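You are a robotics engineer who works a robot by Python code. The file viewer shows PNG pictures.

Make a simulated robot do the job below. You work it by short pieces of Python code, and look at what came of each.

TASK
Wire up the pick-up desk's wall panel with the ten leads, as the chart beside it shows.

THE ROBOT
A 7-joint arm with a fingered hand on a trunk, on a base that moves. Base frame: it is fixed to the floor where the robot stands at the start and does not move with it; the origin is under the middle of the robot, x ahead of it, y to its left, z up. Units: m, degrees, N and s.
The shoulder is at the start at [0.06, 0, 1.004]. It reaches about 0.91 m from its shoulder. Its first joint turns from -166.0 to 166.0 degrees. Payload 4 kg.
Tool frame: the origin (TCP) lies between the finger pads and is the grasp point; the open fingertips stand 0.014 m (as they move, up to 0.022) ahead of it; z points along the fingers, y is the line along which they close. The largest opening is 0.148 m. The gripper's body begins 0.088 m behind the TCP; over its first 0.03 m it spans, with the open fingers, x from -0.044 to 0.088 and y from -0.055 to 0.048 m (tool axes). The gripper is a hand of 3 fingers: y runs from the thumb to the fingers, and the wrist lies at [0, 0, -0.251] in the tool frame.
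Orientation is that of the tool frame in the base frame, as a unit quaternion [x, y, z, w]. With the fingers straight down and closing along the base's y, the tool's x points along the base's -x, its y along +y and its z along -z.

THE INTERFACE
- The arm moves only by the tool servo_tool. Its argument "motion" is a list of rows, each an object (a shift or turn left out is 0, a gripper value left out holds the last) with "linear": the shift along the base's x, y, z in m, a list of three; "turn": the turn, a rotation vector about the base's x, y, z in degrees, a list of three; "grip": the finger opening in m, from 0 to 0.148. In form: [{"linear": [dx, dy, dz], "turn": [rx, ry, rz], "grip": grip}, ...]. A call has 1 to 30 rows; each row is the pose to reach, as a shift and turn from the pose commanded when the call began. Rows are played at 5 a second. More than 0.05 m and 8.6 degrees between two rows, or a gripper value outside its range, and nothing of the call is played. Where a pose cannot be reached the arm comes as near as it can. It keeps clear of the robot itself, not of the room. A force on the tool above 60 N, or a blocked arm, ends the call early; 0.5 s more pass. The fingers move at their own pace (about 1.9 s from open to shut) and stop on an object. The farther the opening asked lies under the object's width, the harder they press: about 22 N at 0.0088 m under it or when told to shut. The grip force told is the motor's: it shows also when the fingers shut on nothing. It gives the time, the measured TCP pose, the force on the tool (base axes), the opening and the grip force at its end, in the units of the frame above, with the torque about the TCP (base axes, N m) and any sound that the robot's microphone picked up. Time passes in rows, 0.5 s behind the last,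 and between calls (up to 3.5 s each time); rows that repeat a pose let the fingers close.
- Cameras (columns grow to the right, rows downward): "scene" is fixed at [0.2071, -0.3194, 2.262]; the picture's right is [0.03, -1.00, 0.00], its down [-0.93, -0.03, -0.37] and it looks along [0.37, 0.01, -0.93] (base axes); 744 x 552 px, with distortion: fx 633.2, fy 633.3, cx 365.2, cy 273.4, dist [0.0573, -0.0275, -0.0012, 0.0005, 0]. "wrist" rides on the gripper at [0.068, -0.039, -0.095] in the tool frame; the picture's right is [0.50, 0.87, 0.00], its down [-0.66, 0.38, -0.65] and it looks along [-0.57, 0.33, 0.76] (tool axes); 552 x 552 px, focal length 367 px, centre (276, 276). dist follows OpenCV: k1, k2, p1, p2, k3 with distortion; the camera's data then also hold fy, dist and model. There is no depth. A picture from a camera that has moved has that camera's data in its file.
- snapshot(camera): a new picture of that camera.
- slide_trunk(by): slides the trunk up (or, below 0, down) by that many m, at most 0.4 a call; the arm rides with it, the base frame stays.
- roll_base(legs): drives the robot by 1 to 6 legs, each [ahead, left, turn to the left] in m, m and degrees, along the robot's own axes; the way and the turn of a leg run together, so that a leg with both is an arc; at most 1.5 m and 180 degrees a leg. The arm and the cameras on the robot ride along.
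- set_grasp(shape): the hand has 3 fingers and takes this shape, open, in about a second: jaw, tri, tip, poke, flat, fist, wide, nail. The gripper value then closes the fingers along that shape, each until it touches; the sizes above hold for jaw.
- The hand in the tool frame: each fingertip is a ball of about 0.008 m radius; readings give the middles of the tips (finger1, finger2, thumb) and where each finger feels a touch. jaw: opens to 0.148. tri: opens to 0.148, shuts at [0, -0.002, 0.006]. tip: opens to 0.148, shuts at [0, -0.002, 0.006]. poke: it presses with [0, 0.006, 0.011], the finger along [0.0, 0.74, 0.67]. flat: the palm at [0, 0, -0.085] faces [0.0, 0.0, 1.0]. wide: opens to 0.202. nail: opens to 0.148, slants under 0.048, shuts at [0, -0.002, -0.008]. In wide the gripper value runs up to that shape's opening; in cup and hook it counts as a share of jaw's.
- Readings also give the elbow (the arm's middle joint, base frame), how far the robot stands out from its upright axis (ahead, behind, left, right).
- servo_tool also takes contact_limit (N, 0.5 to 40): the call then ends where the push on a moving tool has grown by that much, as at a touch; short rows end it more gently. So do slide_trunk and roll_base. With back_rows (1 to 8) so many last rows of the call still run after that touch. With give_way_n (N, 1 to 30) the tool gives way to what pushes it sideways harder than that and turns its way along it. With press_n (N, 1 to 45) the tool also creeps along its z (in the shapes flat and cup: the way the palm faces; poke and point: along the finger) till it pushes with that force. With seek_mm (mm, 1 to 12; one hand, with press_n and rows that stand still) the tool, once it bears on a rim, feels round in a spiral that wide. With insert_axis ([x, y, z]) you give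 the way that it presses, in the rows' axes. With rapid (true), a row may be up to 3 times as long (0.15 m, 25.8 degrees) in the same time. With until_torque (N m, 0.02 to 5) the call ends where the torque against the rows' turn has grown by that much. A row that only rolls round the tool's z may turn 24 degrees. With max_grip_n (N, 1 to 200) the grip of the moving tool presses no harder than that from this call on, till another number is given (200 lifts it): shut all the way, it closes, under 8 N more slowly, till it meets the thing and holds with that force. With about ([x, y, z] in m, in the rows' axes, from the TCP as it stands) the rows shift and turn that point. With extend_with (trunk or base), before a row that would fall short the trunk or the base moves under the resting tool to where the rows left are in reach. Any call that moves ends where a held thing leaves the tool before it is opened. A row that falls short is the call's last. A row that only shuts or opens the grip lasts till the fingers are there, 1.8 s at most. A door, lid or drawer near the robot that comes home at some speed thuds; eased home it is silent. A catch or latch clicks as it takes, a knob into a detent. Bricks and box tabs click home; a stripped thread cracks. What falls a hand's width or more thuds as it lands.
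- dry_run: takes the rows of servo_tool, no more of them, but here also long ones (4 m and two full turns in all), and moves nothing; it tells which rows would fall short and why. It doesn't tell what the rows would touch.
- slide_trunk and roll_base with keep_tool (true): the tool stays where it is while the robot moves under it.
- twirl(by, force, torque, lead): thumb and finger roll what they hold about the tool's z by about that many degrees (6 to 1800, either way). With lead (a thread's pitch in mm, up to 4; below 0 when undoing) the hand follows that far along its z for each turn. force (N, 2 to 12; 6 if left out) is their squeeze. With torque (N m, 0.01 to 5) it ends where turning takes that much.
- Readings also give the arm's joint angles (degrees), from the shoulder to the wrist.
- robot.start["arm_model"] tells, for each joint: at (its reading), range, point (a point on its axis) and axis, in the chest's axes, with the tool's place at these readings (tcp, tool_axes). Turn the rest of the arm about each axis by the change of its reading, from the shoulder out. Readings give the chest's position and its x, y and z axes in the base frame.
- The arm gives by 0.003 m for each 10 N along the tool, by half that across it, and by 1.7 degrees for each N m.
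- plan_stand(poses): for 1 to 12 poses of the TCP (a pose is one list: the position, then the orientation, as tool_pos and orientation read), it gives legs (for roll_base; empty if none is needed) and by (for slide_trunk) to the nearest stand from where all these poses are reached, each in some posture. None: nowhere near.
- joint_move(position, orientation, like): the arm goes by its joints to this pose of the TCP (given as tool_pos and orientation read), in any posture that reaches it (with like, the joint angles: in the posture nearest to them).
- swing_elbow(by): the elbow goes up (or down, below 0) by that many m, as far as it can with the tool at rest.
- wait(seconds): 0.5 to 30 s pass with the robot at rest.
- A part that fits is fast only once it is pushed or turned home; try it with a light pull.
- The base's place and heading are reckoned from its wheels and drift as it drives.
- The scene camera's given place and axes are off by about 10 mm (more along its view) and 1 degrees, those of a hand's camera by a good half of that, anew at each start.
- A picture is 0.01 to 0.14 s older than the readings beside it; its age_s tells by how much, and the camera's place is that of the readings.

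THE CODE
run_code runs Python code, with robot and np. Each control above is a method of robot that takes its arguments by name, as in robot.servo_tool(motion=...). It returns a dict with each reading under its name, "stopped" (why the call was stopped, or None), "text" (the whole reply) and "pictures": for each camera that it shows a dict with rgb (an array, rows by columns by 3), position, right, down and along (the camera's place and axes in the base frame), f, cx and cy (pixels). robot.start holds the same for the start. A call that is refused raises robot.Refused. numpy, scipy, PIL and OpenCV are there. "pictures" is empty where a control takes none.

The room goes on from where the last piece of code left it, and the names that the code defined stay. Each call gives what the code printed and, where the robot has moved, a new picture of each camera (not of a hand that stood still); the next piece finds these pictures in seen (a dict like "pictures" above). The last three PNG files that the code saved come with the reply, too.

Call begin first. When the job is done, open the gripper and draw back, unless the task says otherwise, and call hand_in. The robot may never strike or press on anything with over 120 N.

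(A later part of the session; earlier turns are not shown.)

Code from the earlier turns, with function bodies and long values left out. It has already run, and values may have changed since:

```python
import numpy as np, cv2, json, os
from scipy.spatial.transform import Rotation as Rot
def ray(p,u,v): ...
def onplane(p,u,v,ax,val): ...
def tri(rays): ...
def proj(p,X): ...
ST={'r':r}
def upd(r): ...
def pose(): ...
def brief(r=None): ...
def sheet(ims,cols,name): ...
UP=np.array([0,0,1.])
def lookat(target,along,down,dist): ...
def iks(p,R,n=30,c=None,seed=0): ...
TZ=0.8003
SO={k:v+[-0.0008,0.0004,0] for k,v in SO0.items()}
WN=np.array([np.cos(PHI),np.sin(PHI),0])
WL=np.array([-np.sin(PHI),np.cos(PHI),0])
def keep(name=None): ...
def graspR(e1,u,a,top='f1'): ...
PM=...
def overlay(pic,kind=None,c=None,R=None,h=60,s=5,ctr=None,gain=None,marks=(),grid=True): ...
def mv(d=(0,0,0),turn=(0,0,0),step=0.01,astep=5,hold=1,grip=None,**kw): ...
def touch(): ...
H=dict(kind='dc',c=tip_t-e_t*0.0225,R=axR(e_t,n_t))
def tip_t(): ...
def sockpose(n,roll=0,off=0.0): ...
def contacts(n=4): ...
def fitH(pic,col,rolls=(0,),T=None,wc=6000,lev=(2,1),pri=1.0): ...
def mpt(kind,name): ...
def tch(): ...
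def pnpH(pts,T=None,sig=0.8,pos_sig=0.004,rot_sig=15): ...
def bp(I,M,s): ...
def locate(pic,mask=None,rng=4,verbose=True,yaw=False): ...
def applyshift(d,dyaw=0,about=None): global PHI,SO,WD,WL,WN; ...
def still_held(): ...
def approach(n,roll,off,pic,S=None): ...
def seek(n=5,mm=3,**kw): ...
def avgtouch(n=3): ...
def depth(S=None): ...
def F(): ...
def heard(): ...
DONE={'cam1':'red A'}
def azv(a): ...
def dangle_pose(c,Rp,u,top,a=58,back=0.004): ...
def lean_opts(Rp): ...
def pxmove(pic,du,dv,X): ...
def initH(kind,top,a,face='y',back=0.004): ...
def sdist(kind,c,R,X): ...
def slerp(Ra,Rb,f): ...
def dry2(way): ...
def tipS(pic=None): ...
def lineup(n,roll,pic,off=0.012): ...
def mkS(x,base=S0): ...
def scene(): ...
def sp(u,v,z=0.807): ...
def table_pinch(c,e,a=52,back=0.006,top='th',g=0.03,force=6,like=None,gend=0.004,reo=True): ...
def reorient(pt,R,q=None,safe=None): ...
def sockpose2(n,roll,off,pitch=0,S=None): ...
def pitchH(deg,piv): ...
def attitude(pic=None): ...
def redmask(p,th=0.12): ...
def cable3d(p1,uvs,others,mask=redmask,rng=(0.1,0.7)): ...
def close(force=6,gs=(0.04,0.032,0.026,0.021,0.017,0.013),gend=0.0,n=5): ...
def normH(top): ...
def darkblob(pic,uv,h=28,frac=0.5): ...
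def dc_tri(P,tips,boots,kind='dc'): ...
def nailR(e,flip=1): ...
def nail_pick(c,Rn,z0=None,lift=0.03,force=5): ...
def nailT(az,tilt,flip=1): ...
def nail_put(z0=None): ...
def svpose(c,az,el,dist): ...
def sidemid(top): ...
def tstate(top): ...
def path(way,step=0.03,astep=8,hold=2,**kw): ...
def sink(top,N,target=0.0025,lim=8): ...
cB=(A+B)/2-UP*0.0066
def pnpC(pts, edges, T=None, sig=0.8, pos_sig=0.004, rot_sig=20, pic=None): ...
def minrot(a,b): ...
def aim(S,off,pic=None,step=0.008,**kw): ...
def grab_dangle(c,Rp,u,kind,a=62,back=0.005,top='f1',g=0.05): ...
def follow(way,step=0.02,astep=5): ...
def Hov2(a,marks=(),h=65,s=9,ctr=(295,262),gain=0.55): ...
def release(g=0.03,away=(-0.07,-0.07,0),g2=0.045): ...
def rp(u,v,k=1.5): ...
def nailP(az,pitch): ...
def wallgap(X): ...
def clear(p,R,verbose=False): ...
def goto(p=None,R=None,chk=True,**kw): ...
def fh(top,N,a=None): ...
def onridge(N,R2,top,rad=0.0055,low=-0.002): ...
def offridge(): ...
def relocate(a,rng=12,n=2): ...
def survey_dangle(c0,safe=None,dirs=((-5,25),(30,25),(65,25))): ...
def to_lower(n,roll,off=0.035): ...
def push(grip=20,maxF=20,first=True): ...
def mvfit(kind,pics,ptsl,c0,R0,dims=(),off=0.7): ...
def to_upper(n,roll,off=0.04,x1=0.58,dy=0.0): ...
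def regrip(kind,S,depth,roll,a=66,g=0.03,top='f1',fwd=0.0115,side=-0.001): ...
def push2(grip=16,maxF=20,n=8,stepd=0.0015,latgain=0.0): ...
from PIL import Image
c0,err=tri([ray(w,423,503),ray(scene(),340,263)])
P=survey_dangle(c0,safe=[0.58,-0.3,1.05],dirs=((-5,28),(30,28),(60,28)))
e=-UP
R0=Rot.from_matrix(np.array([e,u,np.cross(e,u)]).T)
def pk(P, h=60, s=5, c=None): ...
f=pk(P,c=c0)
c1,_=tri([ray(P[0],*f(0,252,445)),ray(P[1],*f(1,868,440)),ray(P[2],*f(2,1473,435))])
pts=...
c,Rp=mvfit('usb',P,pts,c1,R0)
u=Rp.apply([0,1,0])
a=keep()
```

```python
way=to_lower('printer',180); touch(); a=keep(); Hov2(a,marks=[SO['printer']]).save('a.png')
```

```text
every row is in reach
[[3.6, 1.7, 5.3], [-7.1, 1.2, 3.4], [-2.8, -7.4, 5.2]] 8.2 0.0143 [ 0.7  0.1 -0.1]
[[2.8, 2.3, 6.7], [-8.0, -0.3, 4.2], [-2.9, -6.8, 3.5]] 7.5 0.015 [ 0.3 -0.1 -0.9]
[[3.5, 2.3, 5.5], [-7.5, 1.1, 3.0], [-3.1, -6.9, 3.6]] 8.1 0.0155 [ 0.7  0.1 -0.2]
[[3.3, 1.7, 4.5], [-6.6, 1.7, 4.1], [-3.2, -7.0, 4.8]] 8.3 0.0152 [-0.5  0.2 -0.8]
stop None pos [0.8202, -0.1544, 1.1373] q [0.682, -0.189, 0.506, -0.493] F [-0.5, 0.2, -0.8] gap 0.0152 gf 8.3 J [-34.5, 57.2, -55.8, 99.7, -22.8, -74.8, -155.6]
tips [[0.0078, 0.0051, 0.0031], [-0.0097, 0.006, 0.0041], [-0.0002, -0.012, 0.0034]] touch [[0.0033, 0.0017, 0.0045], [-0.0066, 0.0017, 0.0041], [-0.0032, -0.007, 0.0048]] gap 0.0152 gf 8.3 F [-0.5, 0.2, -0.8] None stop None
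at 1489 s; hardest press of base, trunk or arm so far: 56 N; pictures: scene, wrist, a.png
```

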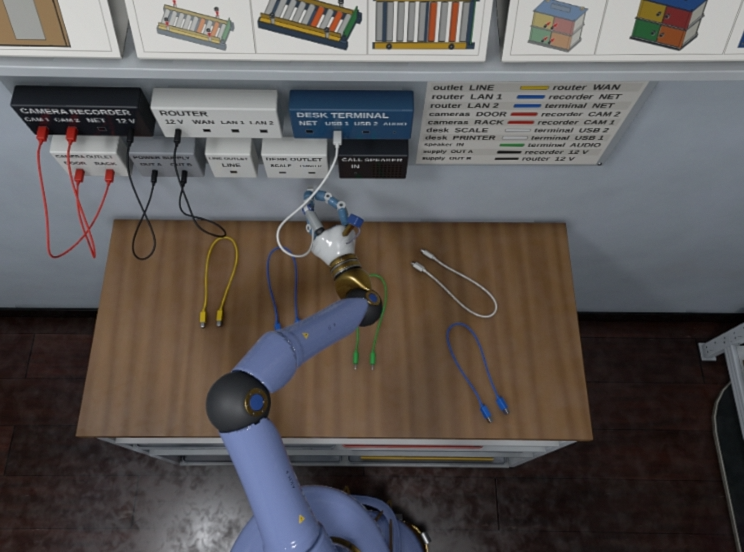

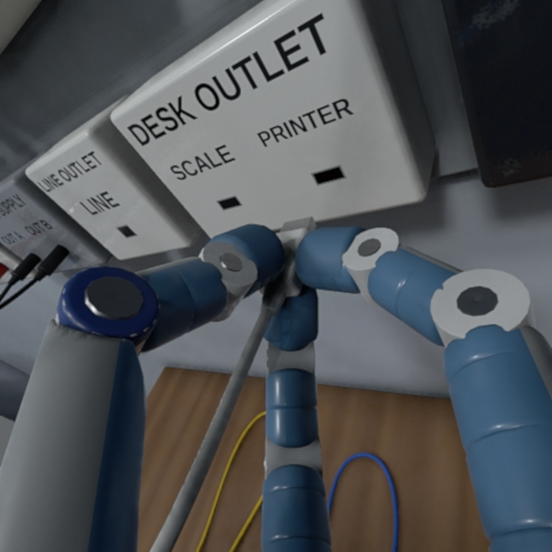

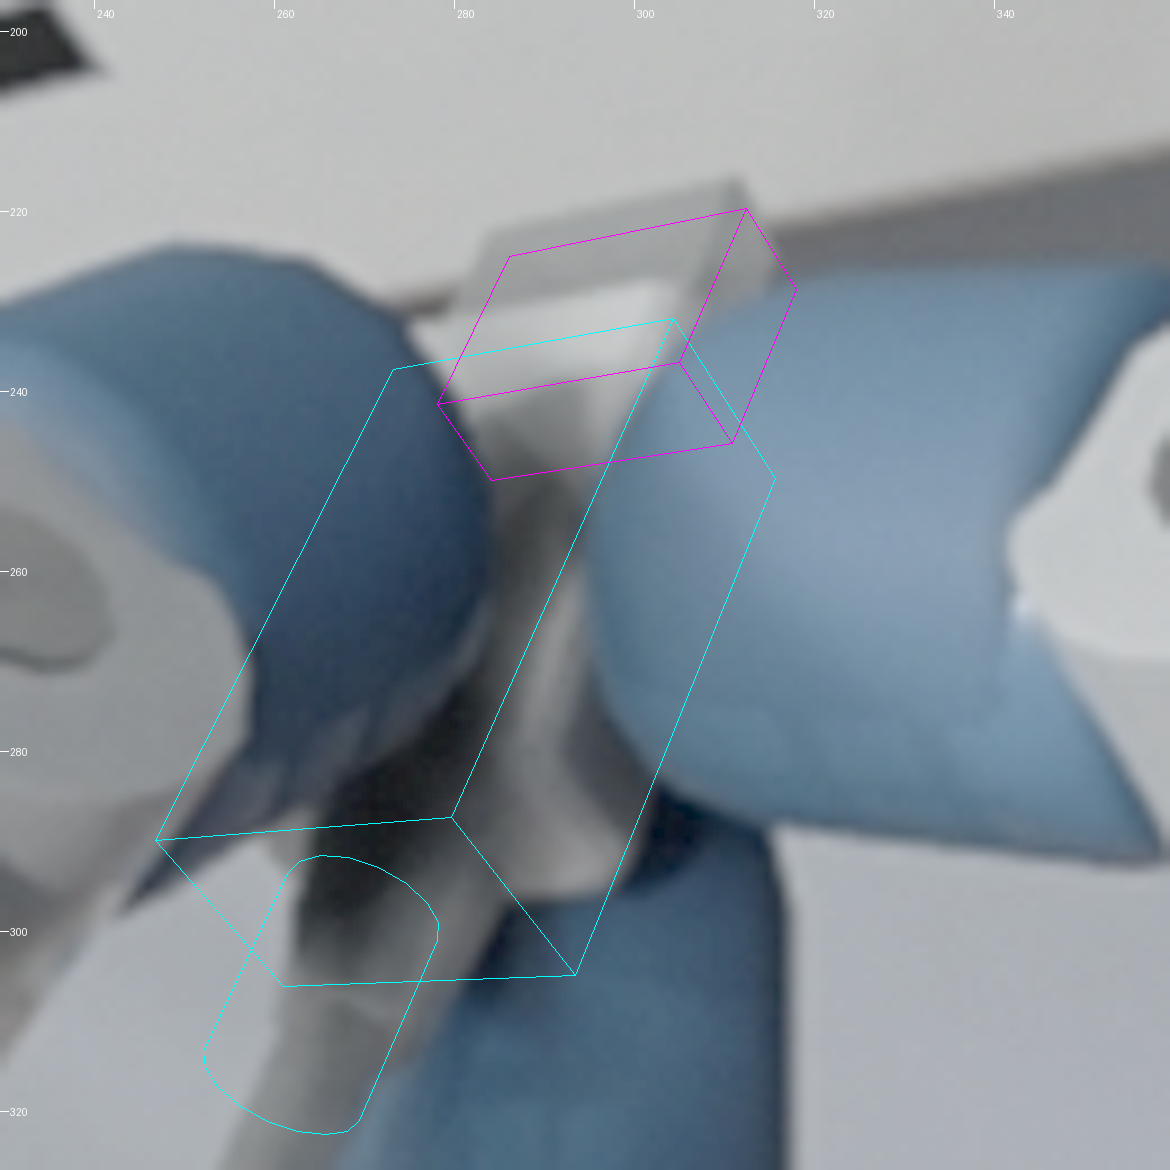

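```python
def hv(X,Y): return np.array([X/9+229.5,Y/9+196.5])
T=avgtouch() if 'avgtouch' in globals() else None
print(T)
pnpH({'n+-':hv(738,178),'n--':hv(492,232),'f+-':hv(674,278),'r+-':hv(535,775),'r++':hv(630,885),'boot':hv(360,1035)},T)
S=darkblob(a,(328,177));print(S-SO['printer']);dl=locate(a)
approach('printer',180,0.012,a,S);a=keep();Hov2(a,marks=[S]).save('a.png');brief()
```

```text
[array([0.0032, 0.0019, 0.0053]), array([-0.0075,  0.001 ,  0.0039]), array([-0.0033, -0.0074,  0.0039])]
dx [ 1.2  0.7  2.4  3.2  2.4 -3.9] sd [0.3 0.2 0.5 1.6 0.6 0.6] res [-0.8  0.2 -0.4 -0.3  1.4 -0.4 -1.1 -1.7  0.   2.5  0.3 -0.  -0.9 -2.1 -0.5]
c [-0.0017 -0.0009  0.0111] e [0.3204 0.1336 0.9378] y [ 0.7852  0.5163 -0.3418] contacts [array([-3.5,  7.3, -0.5]), array([-8.3, -1.1,  4.3]), array([-8.1, -2.2, -5. ])]
blob px 321 size 13.1 5.6
[ 0.     -0.0004  0.0008]
locate n,t,z [ 0.55 -0.23  0.27] ncc 0.87 px 17797
move [18.3  2.  -0.3] [-3.   2.2 -3.9]
stop None pos [0.8373, -0.1539, 1.138] q [0.698, -0.209, 0.512, -0.455] F [-1.1, -0.1, -0.5] gap 0.0148 gf 7.9 J [-36.3, 57.0, -57.2, 97.0, -23.6, -66.2, -154.4]
at 1492 s; hardest press of base, trunk or arm so far: 56 N; pictures: scene, wrist, a.png
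```

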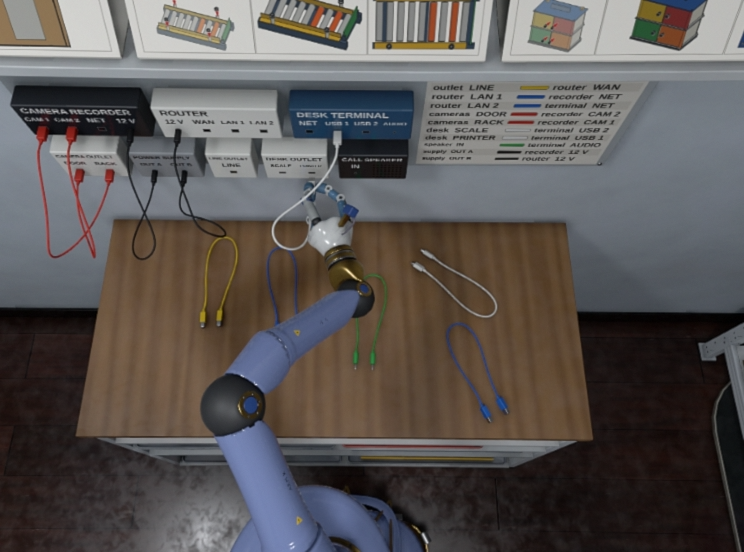

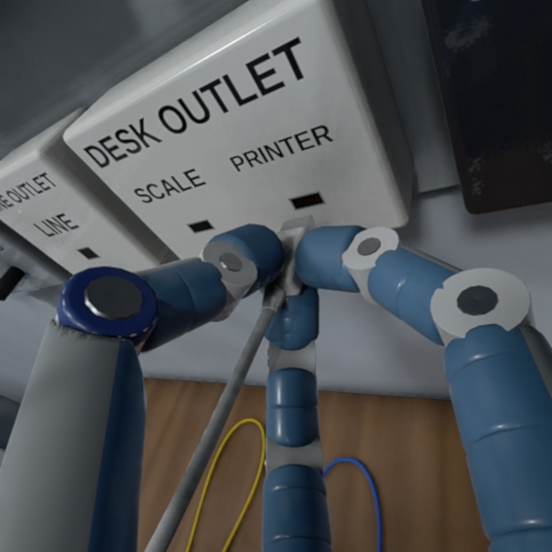

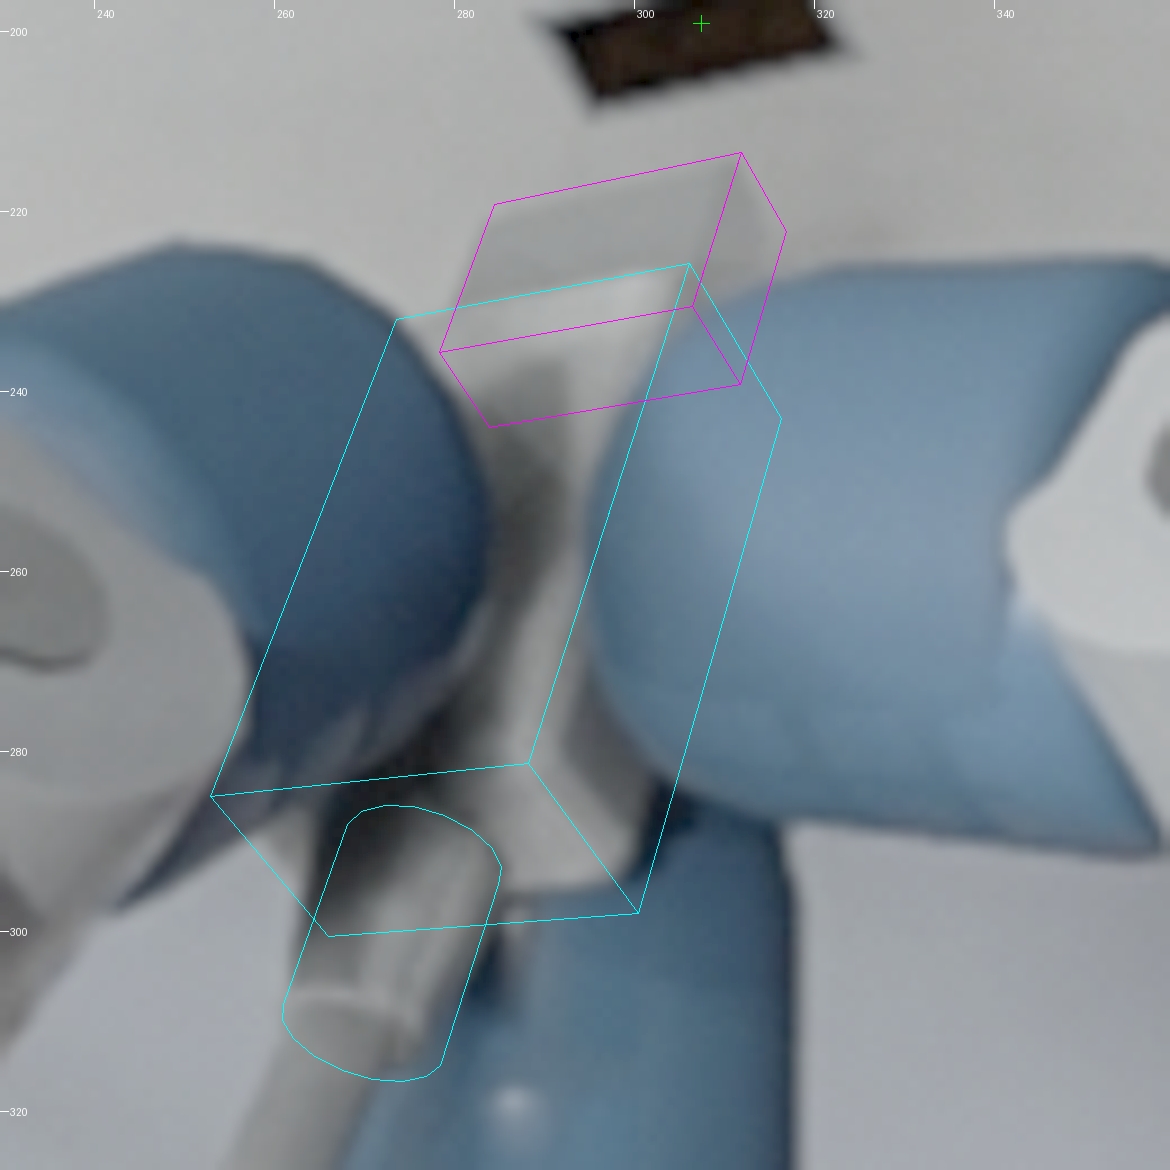

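```python
S=darkblob(a,(307,201),h=22);print(S-SO['printer']);ST['S']=S
aim(S,0.006,a);a=keep();print(tipS(a))
d=tipS(a)
if np.abs(d[1:]).max()>0.5: mv(-(WL*d[1]+UP*d[2])/1000,hold=2);print(tipS())
r=mv(WN*0.012,step=0.001,contact_limit=3);b=keep();print('touch',tipS(b).round(1),F(),r['stopped'])
Hov2(b,marks=[S]).save('a.png')
```

```text
blob px 328 size 13.1 5.6
[-0.      0.0003  0.0002]
move [ 7.6  2.2 -1.6] [ 0.  -0.2 -0.1]
[-6.5655  0.0123 -1.5361]
[-6.5515  0.5202 -0.3345]
touch [-0.3 -0.4  0.8] [-1.9  0.2 -0.2] stopped in row 9: the force on the tool changed by as much as was asked; the commanded pose now lies on the row's line, as far along as the tool got
at 1495 s; hardest press of base, trunk or arm so far: 56 N; pictures: scene, wrist, a.png
```

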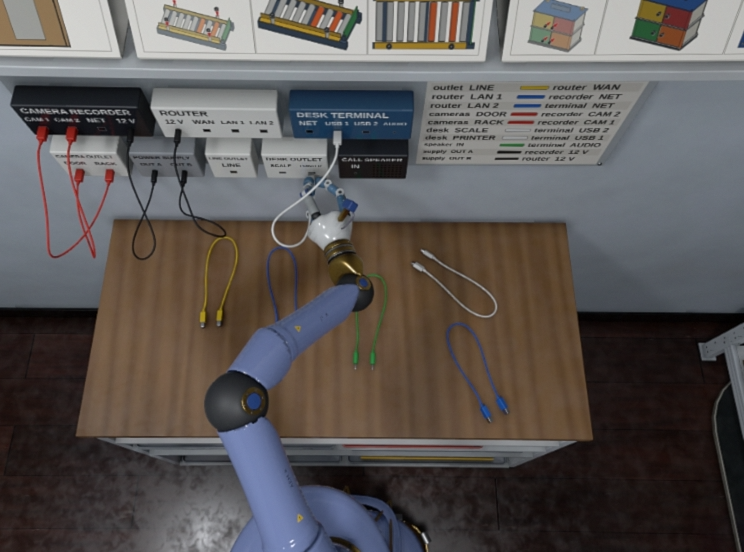

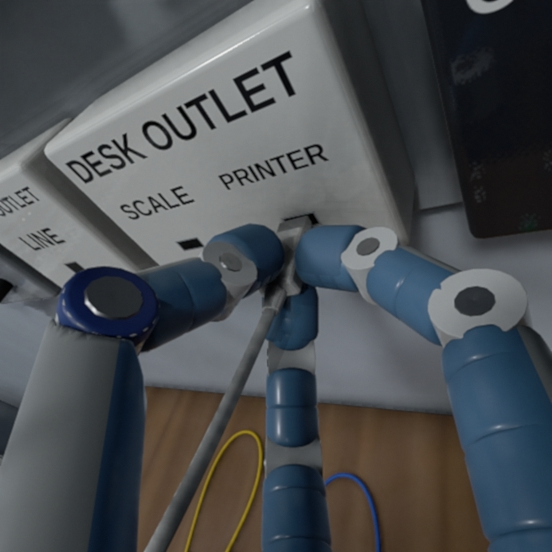

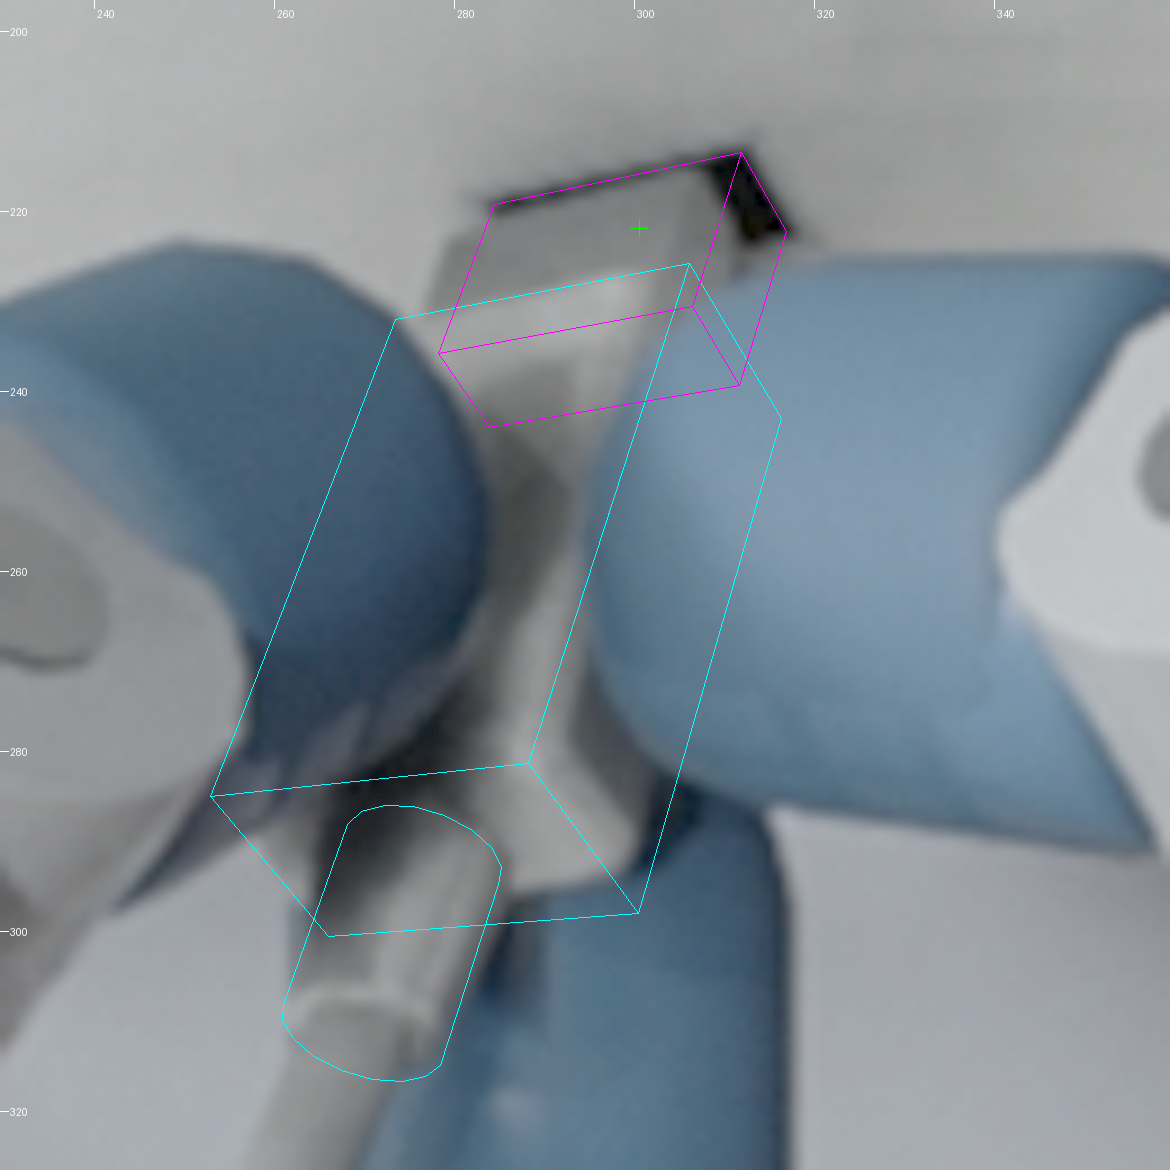

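```python
mv(-WN*0.003,step=0.002,hold=2);b=keep();print(tipS(b),F());Hov2(b,marks=[S]).save('a.png')
```

```text
[-1.8873 -0.4825 -0.323 ] [-0.   0.   0.3]
at 1496 s; hardest press of base, trunk or arm so far: 56 N; pictures: scene, wrist, a.png
```

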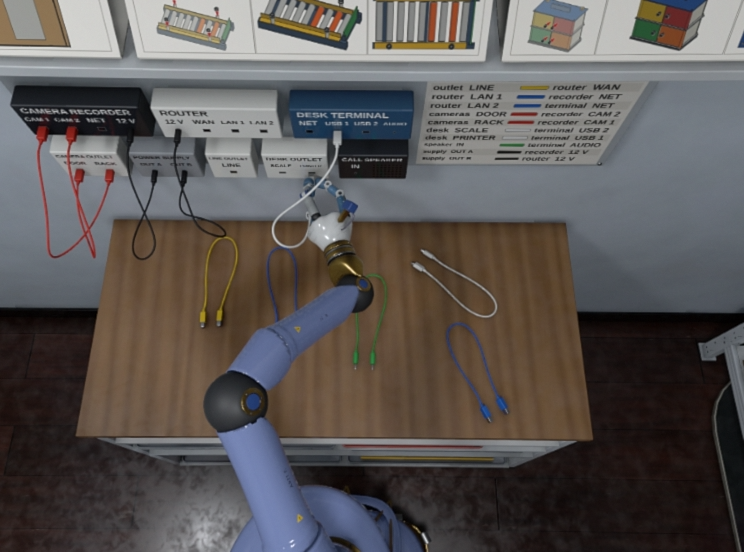

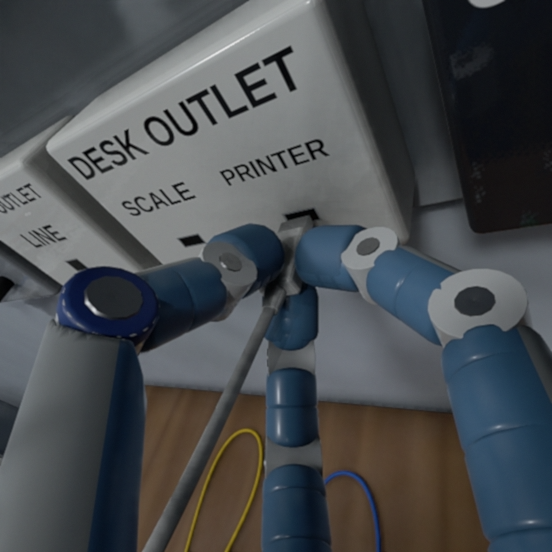

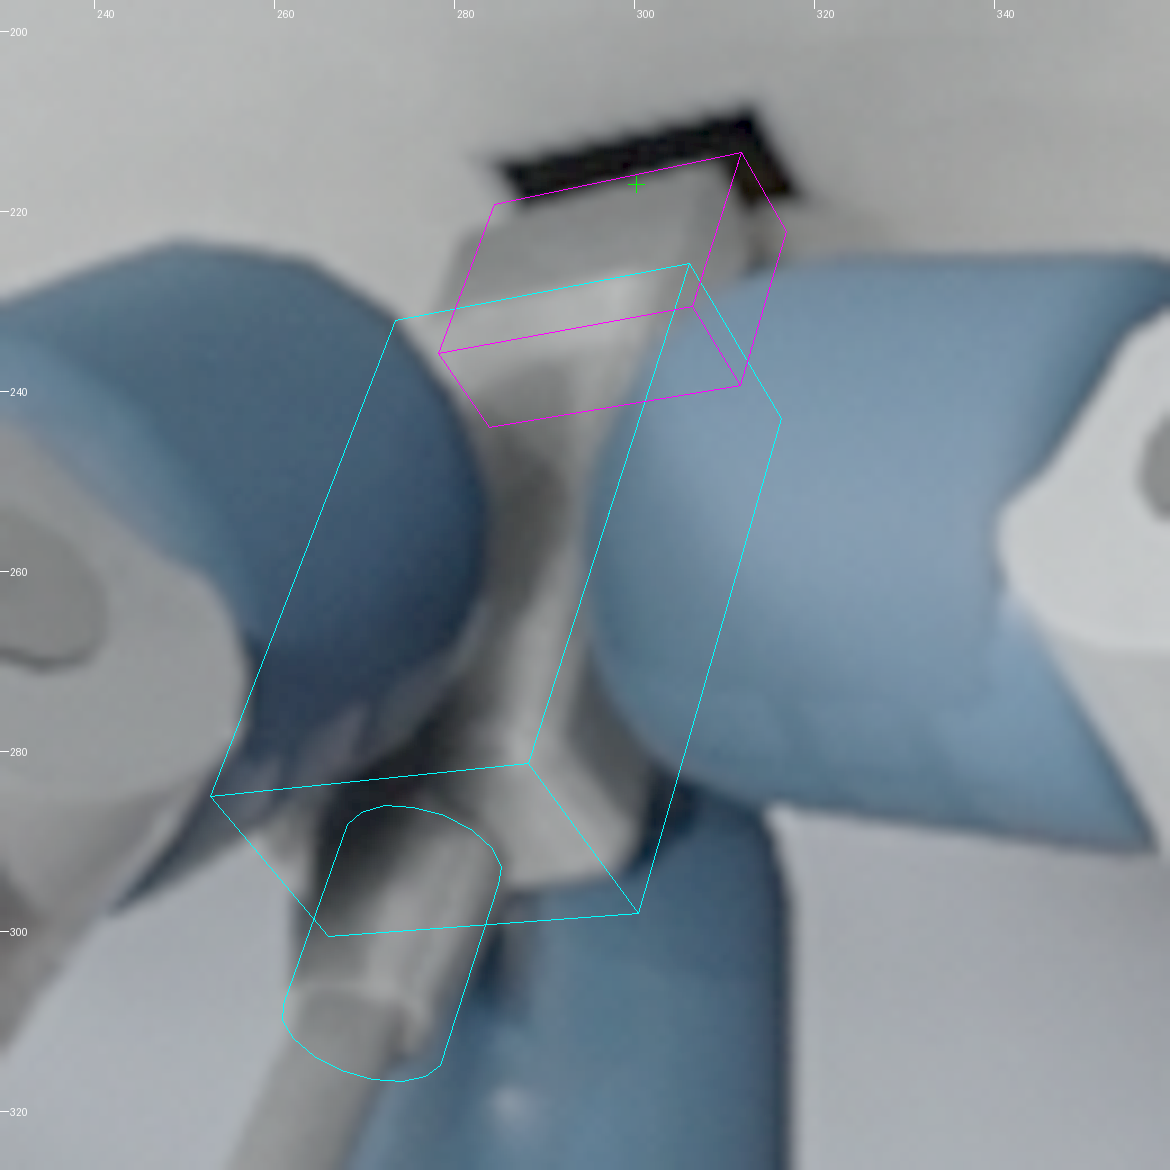

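```python
pnpH({'n+-':hv(712,172),'n--':hv(465,232),'f+-':hv(660,268),'r+-':hv(540,765),'r++':hv(630,878),'boot':hv(358,1025)})
b=keep();d=tipS(b);print(d)
mv(-(WL*(d[1]+0.2)+UP*d[2])/1000,hold=2);print(tipS())
r=mv(WN*0.010,step=0.001,contact_limit=3);b=keep();print('touch',tipS(b).round(1),F(),r['stopped'])
Hov2(b,marks=[S]).save('a.png')
```

```text
dx [-0.3 -0.3  0.5  1.   0.2 -1.8] sd [0.3 0.3 0.5 1.7 0.7 0.6] res [-0.5  0.3 -0.2 -0.6  0.9  0.1 -1.6 -1.9 -0.3  1.8  1.2  0.1 -0.5 -3.1 -1.5]
c [-0.002  -0.0013  0.0116] e [0.2974 0.1133 0.948 ] y [ 0.7863  0.5342 -0.3105] contacts [array([-3.9,  7.4, -0.3]), array([-8.3, -0. ,  3.8]), array([-8.1, -0.7, -4.5])]
[-1.5375  0.7963 -0.119 ]
[-1.2548 -0.2664  0.2717]
touch [ 0.8 -0.2  0.5] [-1.2 -0.   0.6] stopped in row 6: the force on the tool changed by as much as was asked; the commanded pose now lies on the row's line, as far along as the tool got
at 1499 s; hardest press of base, trunk or arm so far: 56 N; pictures: scene, wrist, a.png
```

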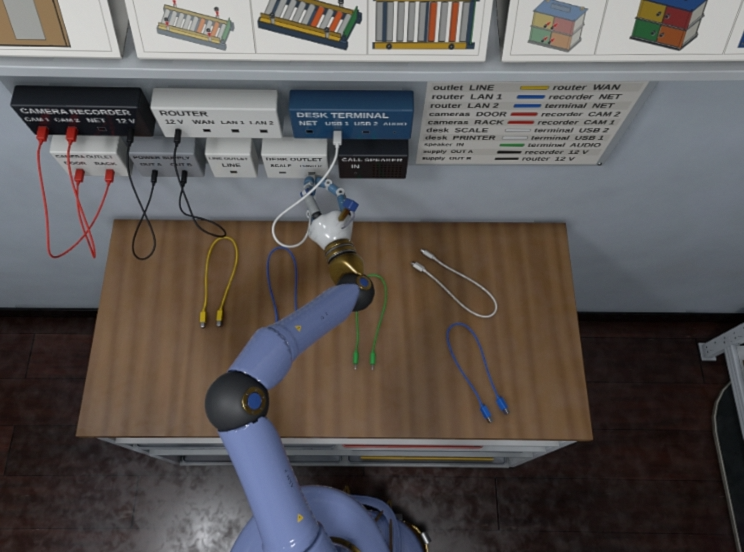

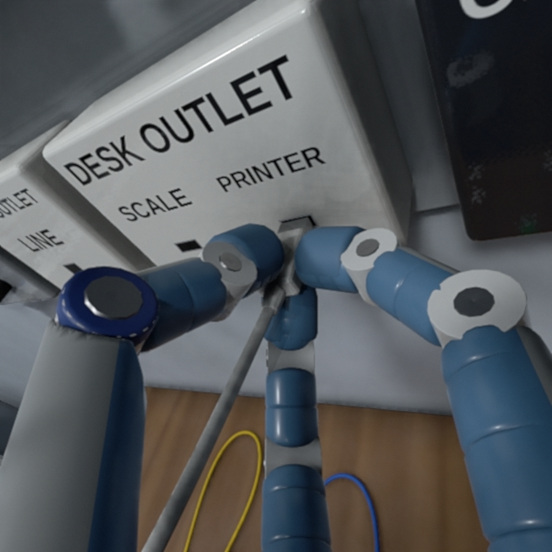

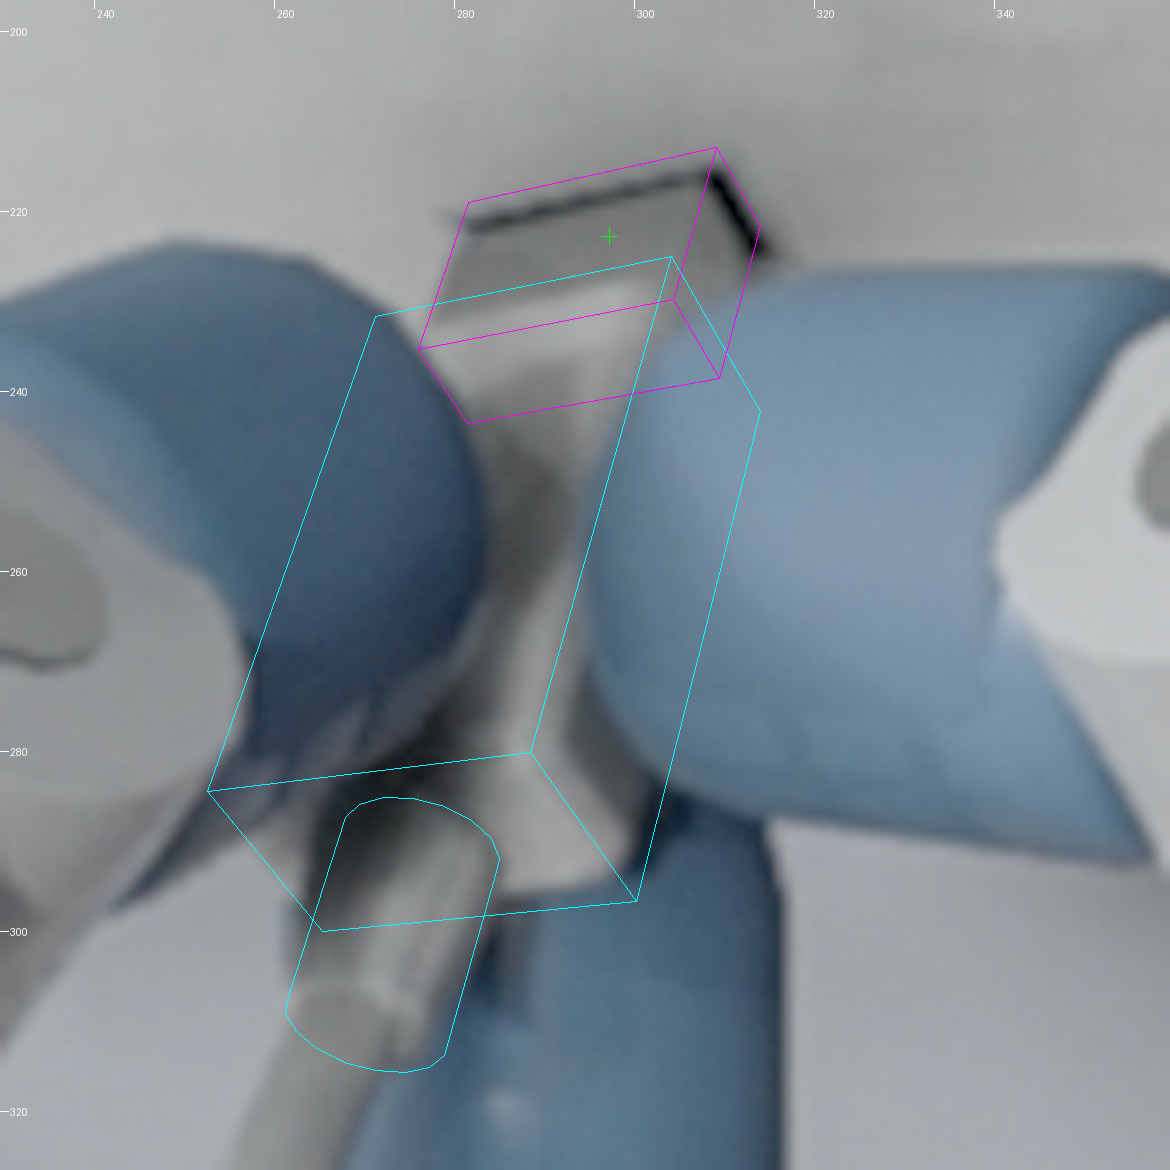

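```python
def push3(grip=16,maxF=17,n=16,stepd=0.0015,latgain=0.0002,latmax=0.002):
    m=PM[H['kind']];Ln=m['Ln']*1000;ims=[]
    upd(robot.servo_tool(motion=[{'grip':0.0}]*2,max_grip_n=grip));snapd=False
    d0=tipS();print('start',d0.round(1),F());tot=np.zeros(3)
    for k in range(n):
        f=F();lat=np.clip((WL*f[1]+UP*f[2])*latgain,-0.0005,0.0005)
        lat=np.clip(tot+lat,-latmax,latmax)-tot;tot+=lat
        r=mv(WN*stepd+lat,hold=2);h=heard()
        pic=keep();d=tipS(pic);f=F();print(k,d.round(1),f,r['gripper_force'],h,r['stopped'] or '',[(x*1000).round(1).tolist() for x in tch()])
        if h and 'snap' in h[0]: snapd=True;break
        if h: break
        if len(tch())<2: print('lost');break
        if (f[0]<-7 and d[0]<3.0) or f[0]<-maxF or d[0]>Ln+4: break
    ims.append(pic)
    if snapd:
        mv(WN*0.001,hold=1);mv(-WN*0.003,step=0.002,hold=1);print('seated',tipS().round(1),F())
    return snapd,ims
ok,ims=push3()
Hov2(ims[-1],marks=[S]).save('a.png')
```

```text
start [ 1.2 -0.2  0.4] [-0.8 -0.3 -0.6]
0 [ 2.1 -0.3  0.1] [-3.2 -0.6 -0.1] 16.1 []  [[1.5, 1.0, 5.0], [-7.8, 0.4, 4.0], [-2.9, -7.9, 3.7]]
1 [ 2.7 -1.   0.5] [-4.1 -0.2  0.1] 16.2 []  [[1.9, 1.8, 4.8], [-7.0, 1.5, 3.9], [-2.6, -7.1, 4.0]]
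2 [ 3.  -1.2  0.8] [-5.8 -0.5  0.2] 15.4 []  [[2.1, 1.5, 4.5], [-7.4, 1.5, 4.4], [-3.4, -7.1, 4.3]]
3 [ 4.7 -2.1  0.4] [-6.9 -0.4 -0.2] 15.9 []  [[1.5, 1.9, 5.0], [-6.1, -0.1, 3.5], [-3.1, -7.1, 4.0]]
4 [ 5.3 -0.9  0.8] [-9.1 -1.1  0.8] 16.7 []  [[1.6, 1.9, 4.3], [-6.4, 1.2, 4.2], [-4.0, -7.1, 4.5]]
5 [ 5.5 -1.4  0.6] [-11.2  -0.9  -0.1] 16.0 []  [[1.3, 2.6, 4.1], [-7.4, 1.3, 3.9], [-3.6, -6.9, 4.9]]
6 [ 6.  -1.7  0.7] [-11.6  -0.8  -0.3] 16.4 []  [[2.1, 1.7, 3.6], [-7.0, 1.2, 4.8], [-3.1, -7.6, 3.8]]
7 [ 8.5 -2.  -0.5] [-8.7 -0.8 -0.4] 15.8 ['heard: snap']  [[2.1, 2.4, 5.3], [-6.9, 1.4, 4.2], [-3.9, -7.1, 2.8]]
seated [ 9.1 -2.2 -0.5] [-6.5 -1.2  0. ]
at 1510 s; hardest press of base, trunk or arm so far: 56 N; pictures: scene, wrist, a.png
```

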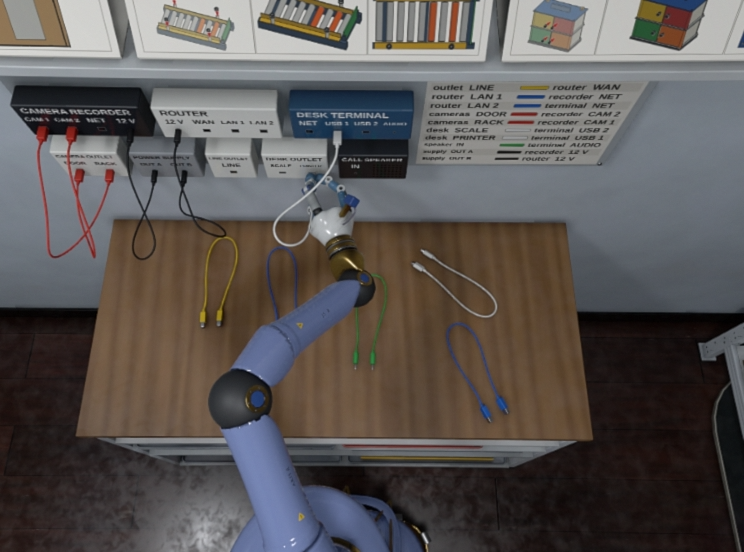

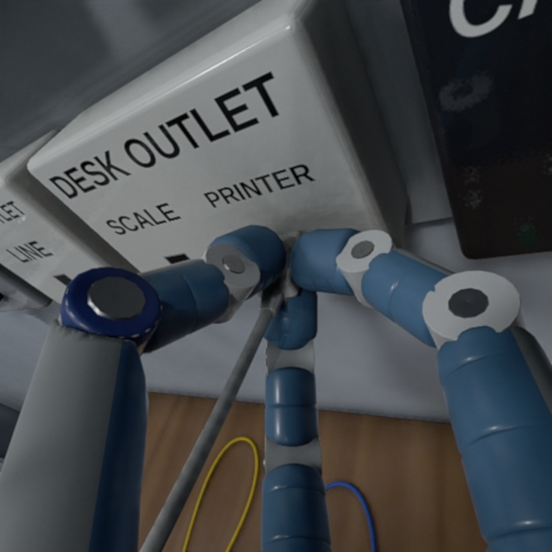

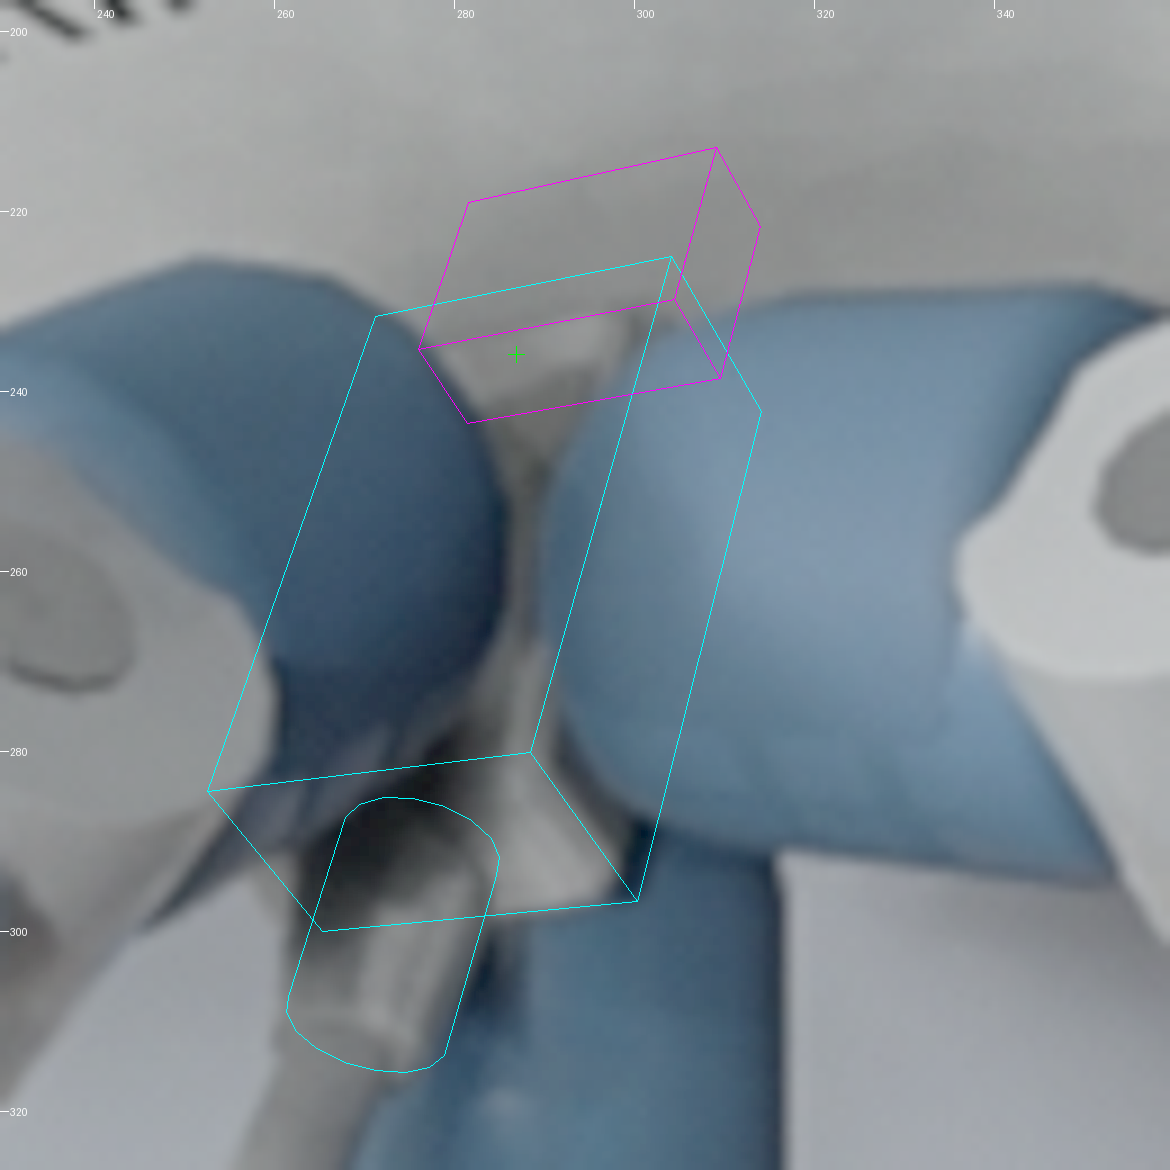

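```python
DONE['printer']='w2'
j,k=release(g=0.024,away=(-0.06,-0.08,-0.01),g2=0.045)
Image.fromarray(np.hstack([j['rgb'],k['rgb']])).save('a.png')
```

```text
open [0.2 0.7 0.5] None
withdrawn None []
at 1519 s; hardest press of base, trunk or arm so far: 56 N; pictures: scene, wrist, a.png
```

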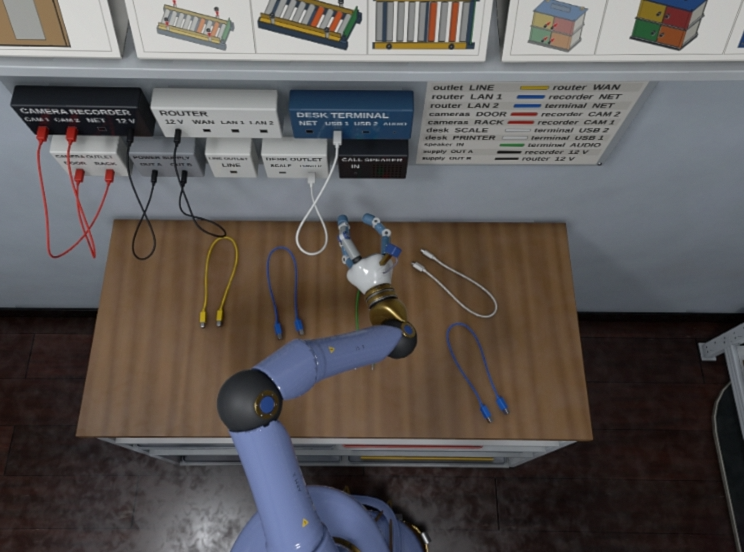

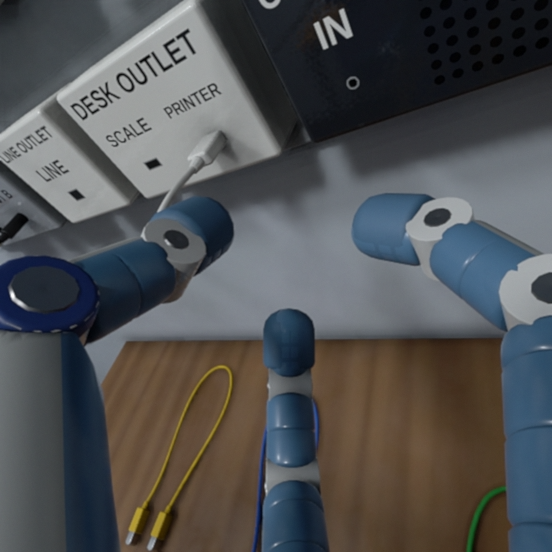

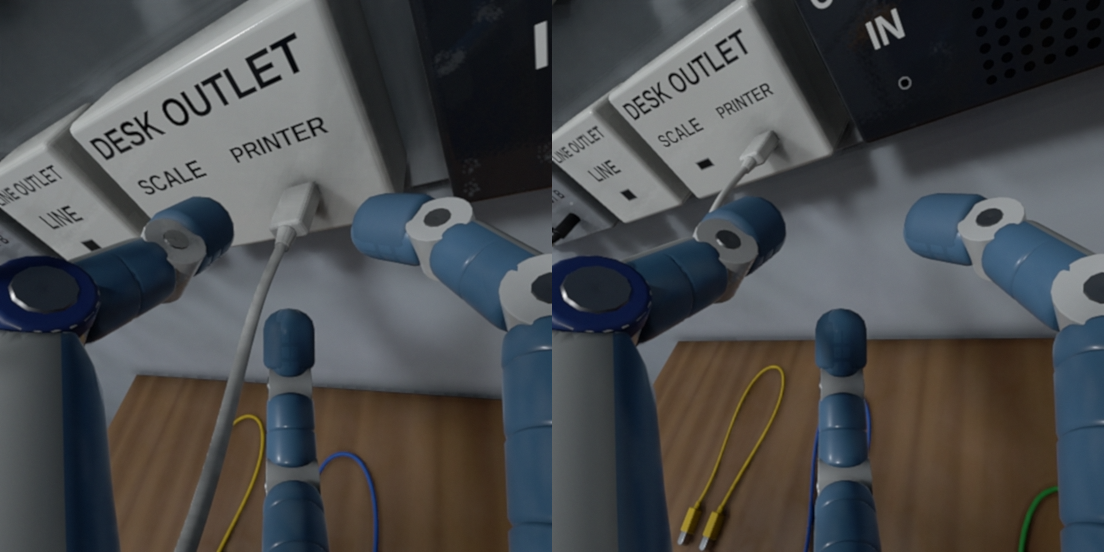

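```python
sc=scene()
cA=onplane(sc,417,265,TZ+0.006) if True else None
cB=onplane(sc,426,254,TZ+0.006);print(cA,cB)
cm=(cA+cB)/2
for d in ((10,38),(50,38),(85,38)):
    pp,RR=svpose(cm,d[0],d[1],0.2);L=iks(pp,RR);print(pp,round(clear(pp,RR),3),len(L),L[0][1].round(0) if L else None)
print(ST['r']['chest'] if 'chest' in ST['r'] else [k for k in ST['r'].keys()])
```

```text
Traceback (most recent call last):
  File "code223", line 2, in <module>
    cA=onplane(sc,417,265,TZ+0.006) if True else None
       ~~~~~~~^^^^^^^^^^^^^^^^^^^^^
TypeError: onplane() missing 1 required positional argument: 'val'
at 1519 s; hardest press of base, trunk or arm so far: 56 N; pictures: none, as the robot has not moved
```

```python
cA=onplane(sc,417,265,2,TZ+0.006)
cB=onplane(sc,426,254,2,TZ+0.006);print(cA,cB)
cm=(cA+cB)/2
for d in ((10,38),(50,38),(85,38)):
    pp,RR=svpose(cm,d[0],d[1],0.2);L=iks(pp,RR);print(pp,round(clear(pp,RR),3),len(L),L[0][1].round(0) if L else None)
print([k for k in ST['r'].keys()]);print(ST['r']['text'])
```

```text
[ 0.8173 -0.3873  0.8063] [ 0.8484 -0.4093  0.8063]
[ 0.7713 -0.4036  0.8571] 0.099 26 [ 12.  68. -10.  51.  17.  52. -93.]
[ 0.7891 -0.442   0.8571] 0.099 0 None
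[ 0.8221 -0.4592  0.8571] 0.068 0 None
['stopped', 'text', 'time', 'tool_pos', 'orientation', 'contact_force', 'torque', 'finger_gap', 'gripper_force', 'shape', 'fingertips', 'joint angles', 'elbow', "joints allow a turn about the tool's z of", 'trunk travel left (down, up)', 'robot x, y, heading', 'stands out', 'chest position', 'chest axes', 'hardest press of base, trunk or arm so far', 'stops so far', 'pictures']
time: 1518.6
tool_pos: [0.7711, -0.2383, 1.1278]
orientation: [0.696, -0.207, 0.515, -0.456]
contact_force: [-0.6, 0.4, -0.4]
torque: [0.03, 0.01, 0.01]
finger_gap: 0.0459
gripper_force: 0.0
shape: jaw
fingertips: [[0.0278, 0.0157, 0.0059], [-0.027, 0.0143, 0.0061], [0.0001, -0.03, 0.0066]]
joint angles: [-31.5, 54.7, -60.2, 111.1, -27.8, -83.0, -157.7]
elbow: [0.3744, -0.1259, 1.3164]
joints allow a turn about the tool's z of: [360.0, -80.0]
trunk travel left (down, up): [-0.571, 0.019]
robot x, y, heading: [0.0602, -0.2561, 1.7]
stands out: [0.74, 0.313, 0.308, 0.301]
chest position: [0.0583, -0.258, 1.1345]
chest axes: [[0.9996, 0.0273, -0.0001], [-0.0273, 0.9996, -0.0001], [0.0001, 0.0001, 1.0]]
hardest press of base, trunk or arm so far: 56 N
stops so far: 1
at 1519 s; hardest press of base, trunk or arm so far: 56 N; pictures: none, as the robot has not moved
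```

```python
p,R=pose();goto([0.64,-0.36,1.15],R,grip=0.10)
upd(robot.slide_trunk(by=-0.17));brief()
for d in ((10,38),(50,38),(85,38)):
    pp,RR=svpose(cm,d[0],d[1],0.2);L=iks(pp,RR);print(pp,round(clear(pp,RR),3),len(L),L[0][1].round(0) if L else None)
e=azv(50);R=graspR(e,UP,52,'f1');L=iks(cA,R);print([l[1].round(0) for l in L[:5]])
```

```text
stop None pos [0.6379, -0.3613, 0.9792] q [0.696, -0.207, 0.516, -0.455] F [-0.7, -0.5, 0.5] gap 0.0986 gf 0.0 J [-18.5, 50.5, -69.7, 126.9, -44.3, -108.5, -162.3]
[ 0.7713 -0.4036  0.8571] 0.099 26 [ 30.  61.  40.  44. -32.  73. -72.]
[ 0.7891 -0.442   0.8571] 0.099 0 None
[ 0.8221 -0.4592  0.8571] 0.068 0 None
[array([ 34.,  69.,  17.,  45.,  41.,  60., -37.]), array([ 37.,  71.,  26.,  45.,  31.,  59., -34.]), array([ 23.,  69., -14.,  45.,  70.,  70., -44.]), array([ 23.,  69., -14.,  45.,  70.,  70., -44.]), array([ 30.,  69.,   5.,  45.,  53.,  64., -41.])]
at 1523 s; hardest press of base, trunk or arm so far: 56 N; pictures: scene, wrist
```

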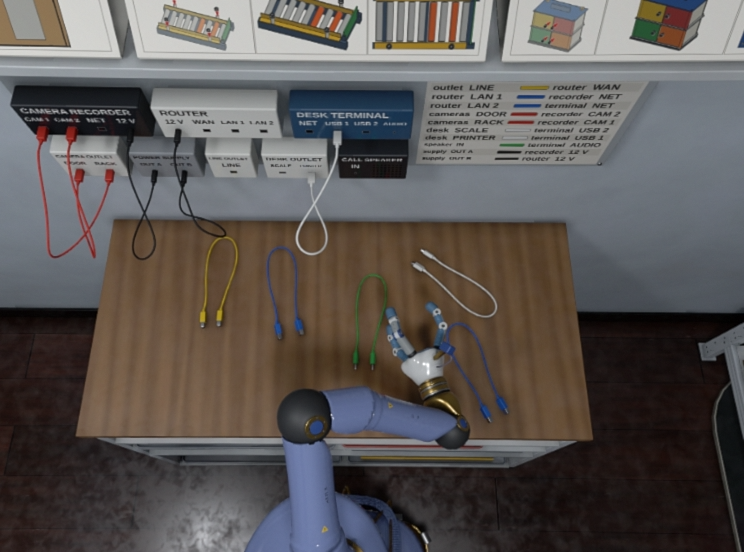

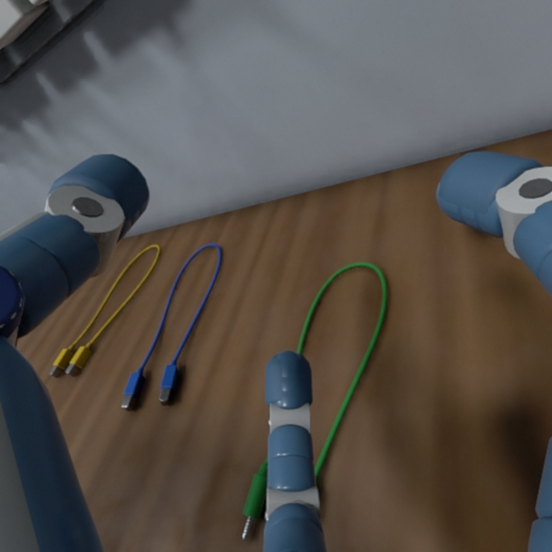

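```python
def svpose2(c,az,el,dist):
    az,e_=np.radians(az),np.radians(el);hd=np.array([np.cos(az),np.sin(az),0]);return lookat(c,hd*np.cos(e_)-UP*np.sin(e_),-(hd*np.sin(e_)+UP*np.cos(e_)),dist)
for d in ((-10,70),(0,65),(50,85),(90,65),(50,65),(80,70)):
    pp,RR=svpose2(cm,d[0],d[1],0.19);L=iks(pp,RR);print(d,pp,round(clear(pp,RR),3),len(L),L[0][1].round(0) if L else None,(pp+RR.apply([0,0,-0.251])).round(2))
```

```text
(-10, 70) [ 0.8064 -0.3991  0.8712] 0.079 29 [ 50.  51.  51.  99.  37. -28.  52.] [ 0.59 -0.36  0.99]
(0, 65) [ 0.8014 -0.4037  0.8687] 0.066 29 [ 66.  71.  73. 101.  31. -29.  26.] [ 0.57 -0.4   0.97]
(50, 85) [ 0.8317 -0.408   0.8757] 0.096 0 None [ 0.72 -0.55  1.05]
(90, 65) [ 0.8383 -0.4297  0.8687] 0.06 0 None [ 0.84 -0.66  0.97]
(50, 65) [ 0.8168 -0.4258  0.8687] 0.066 20 [38. 73. 15. 36. 55. 72. 18.] [ 0.67 -0.6   0.97]
(80, 70) [ 0.8337 -0.4247  0.8712] 0.079 0 None [ 0.8  -0.64  0.99]
at 1523 s; hardest press of base, trunk or arm so far: 56 N; pictures: none, as the robot has not moved
```

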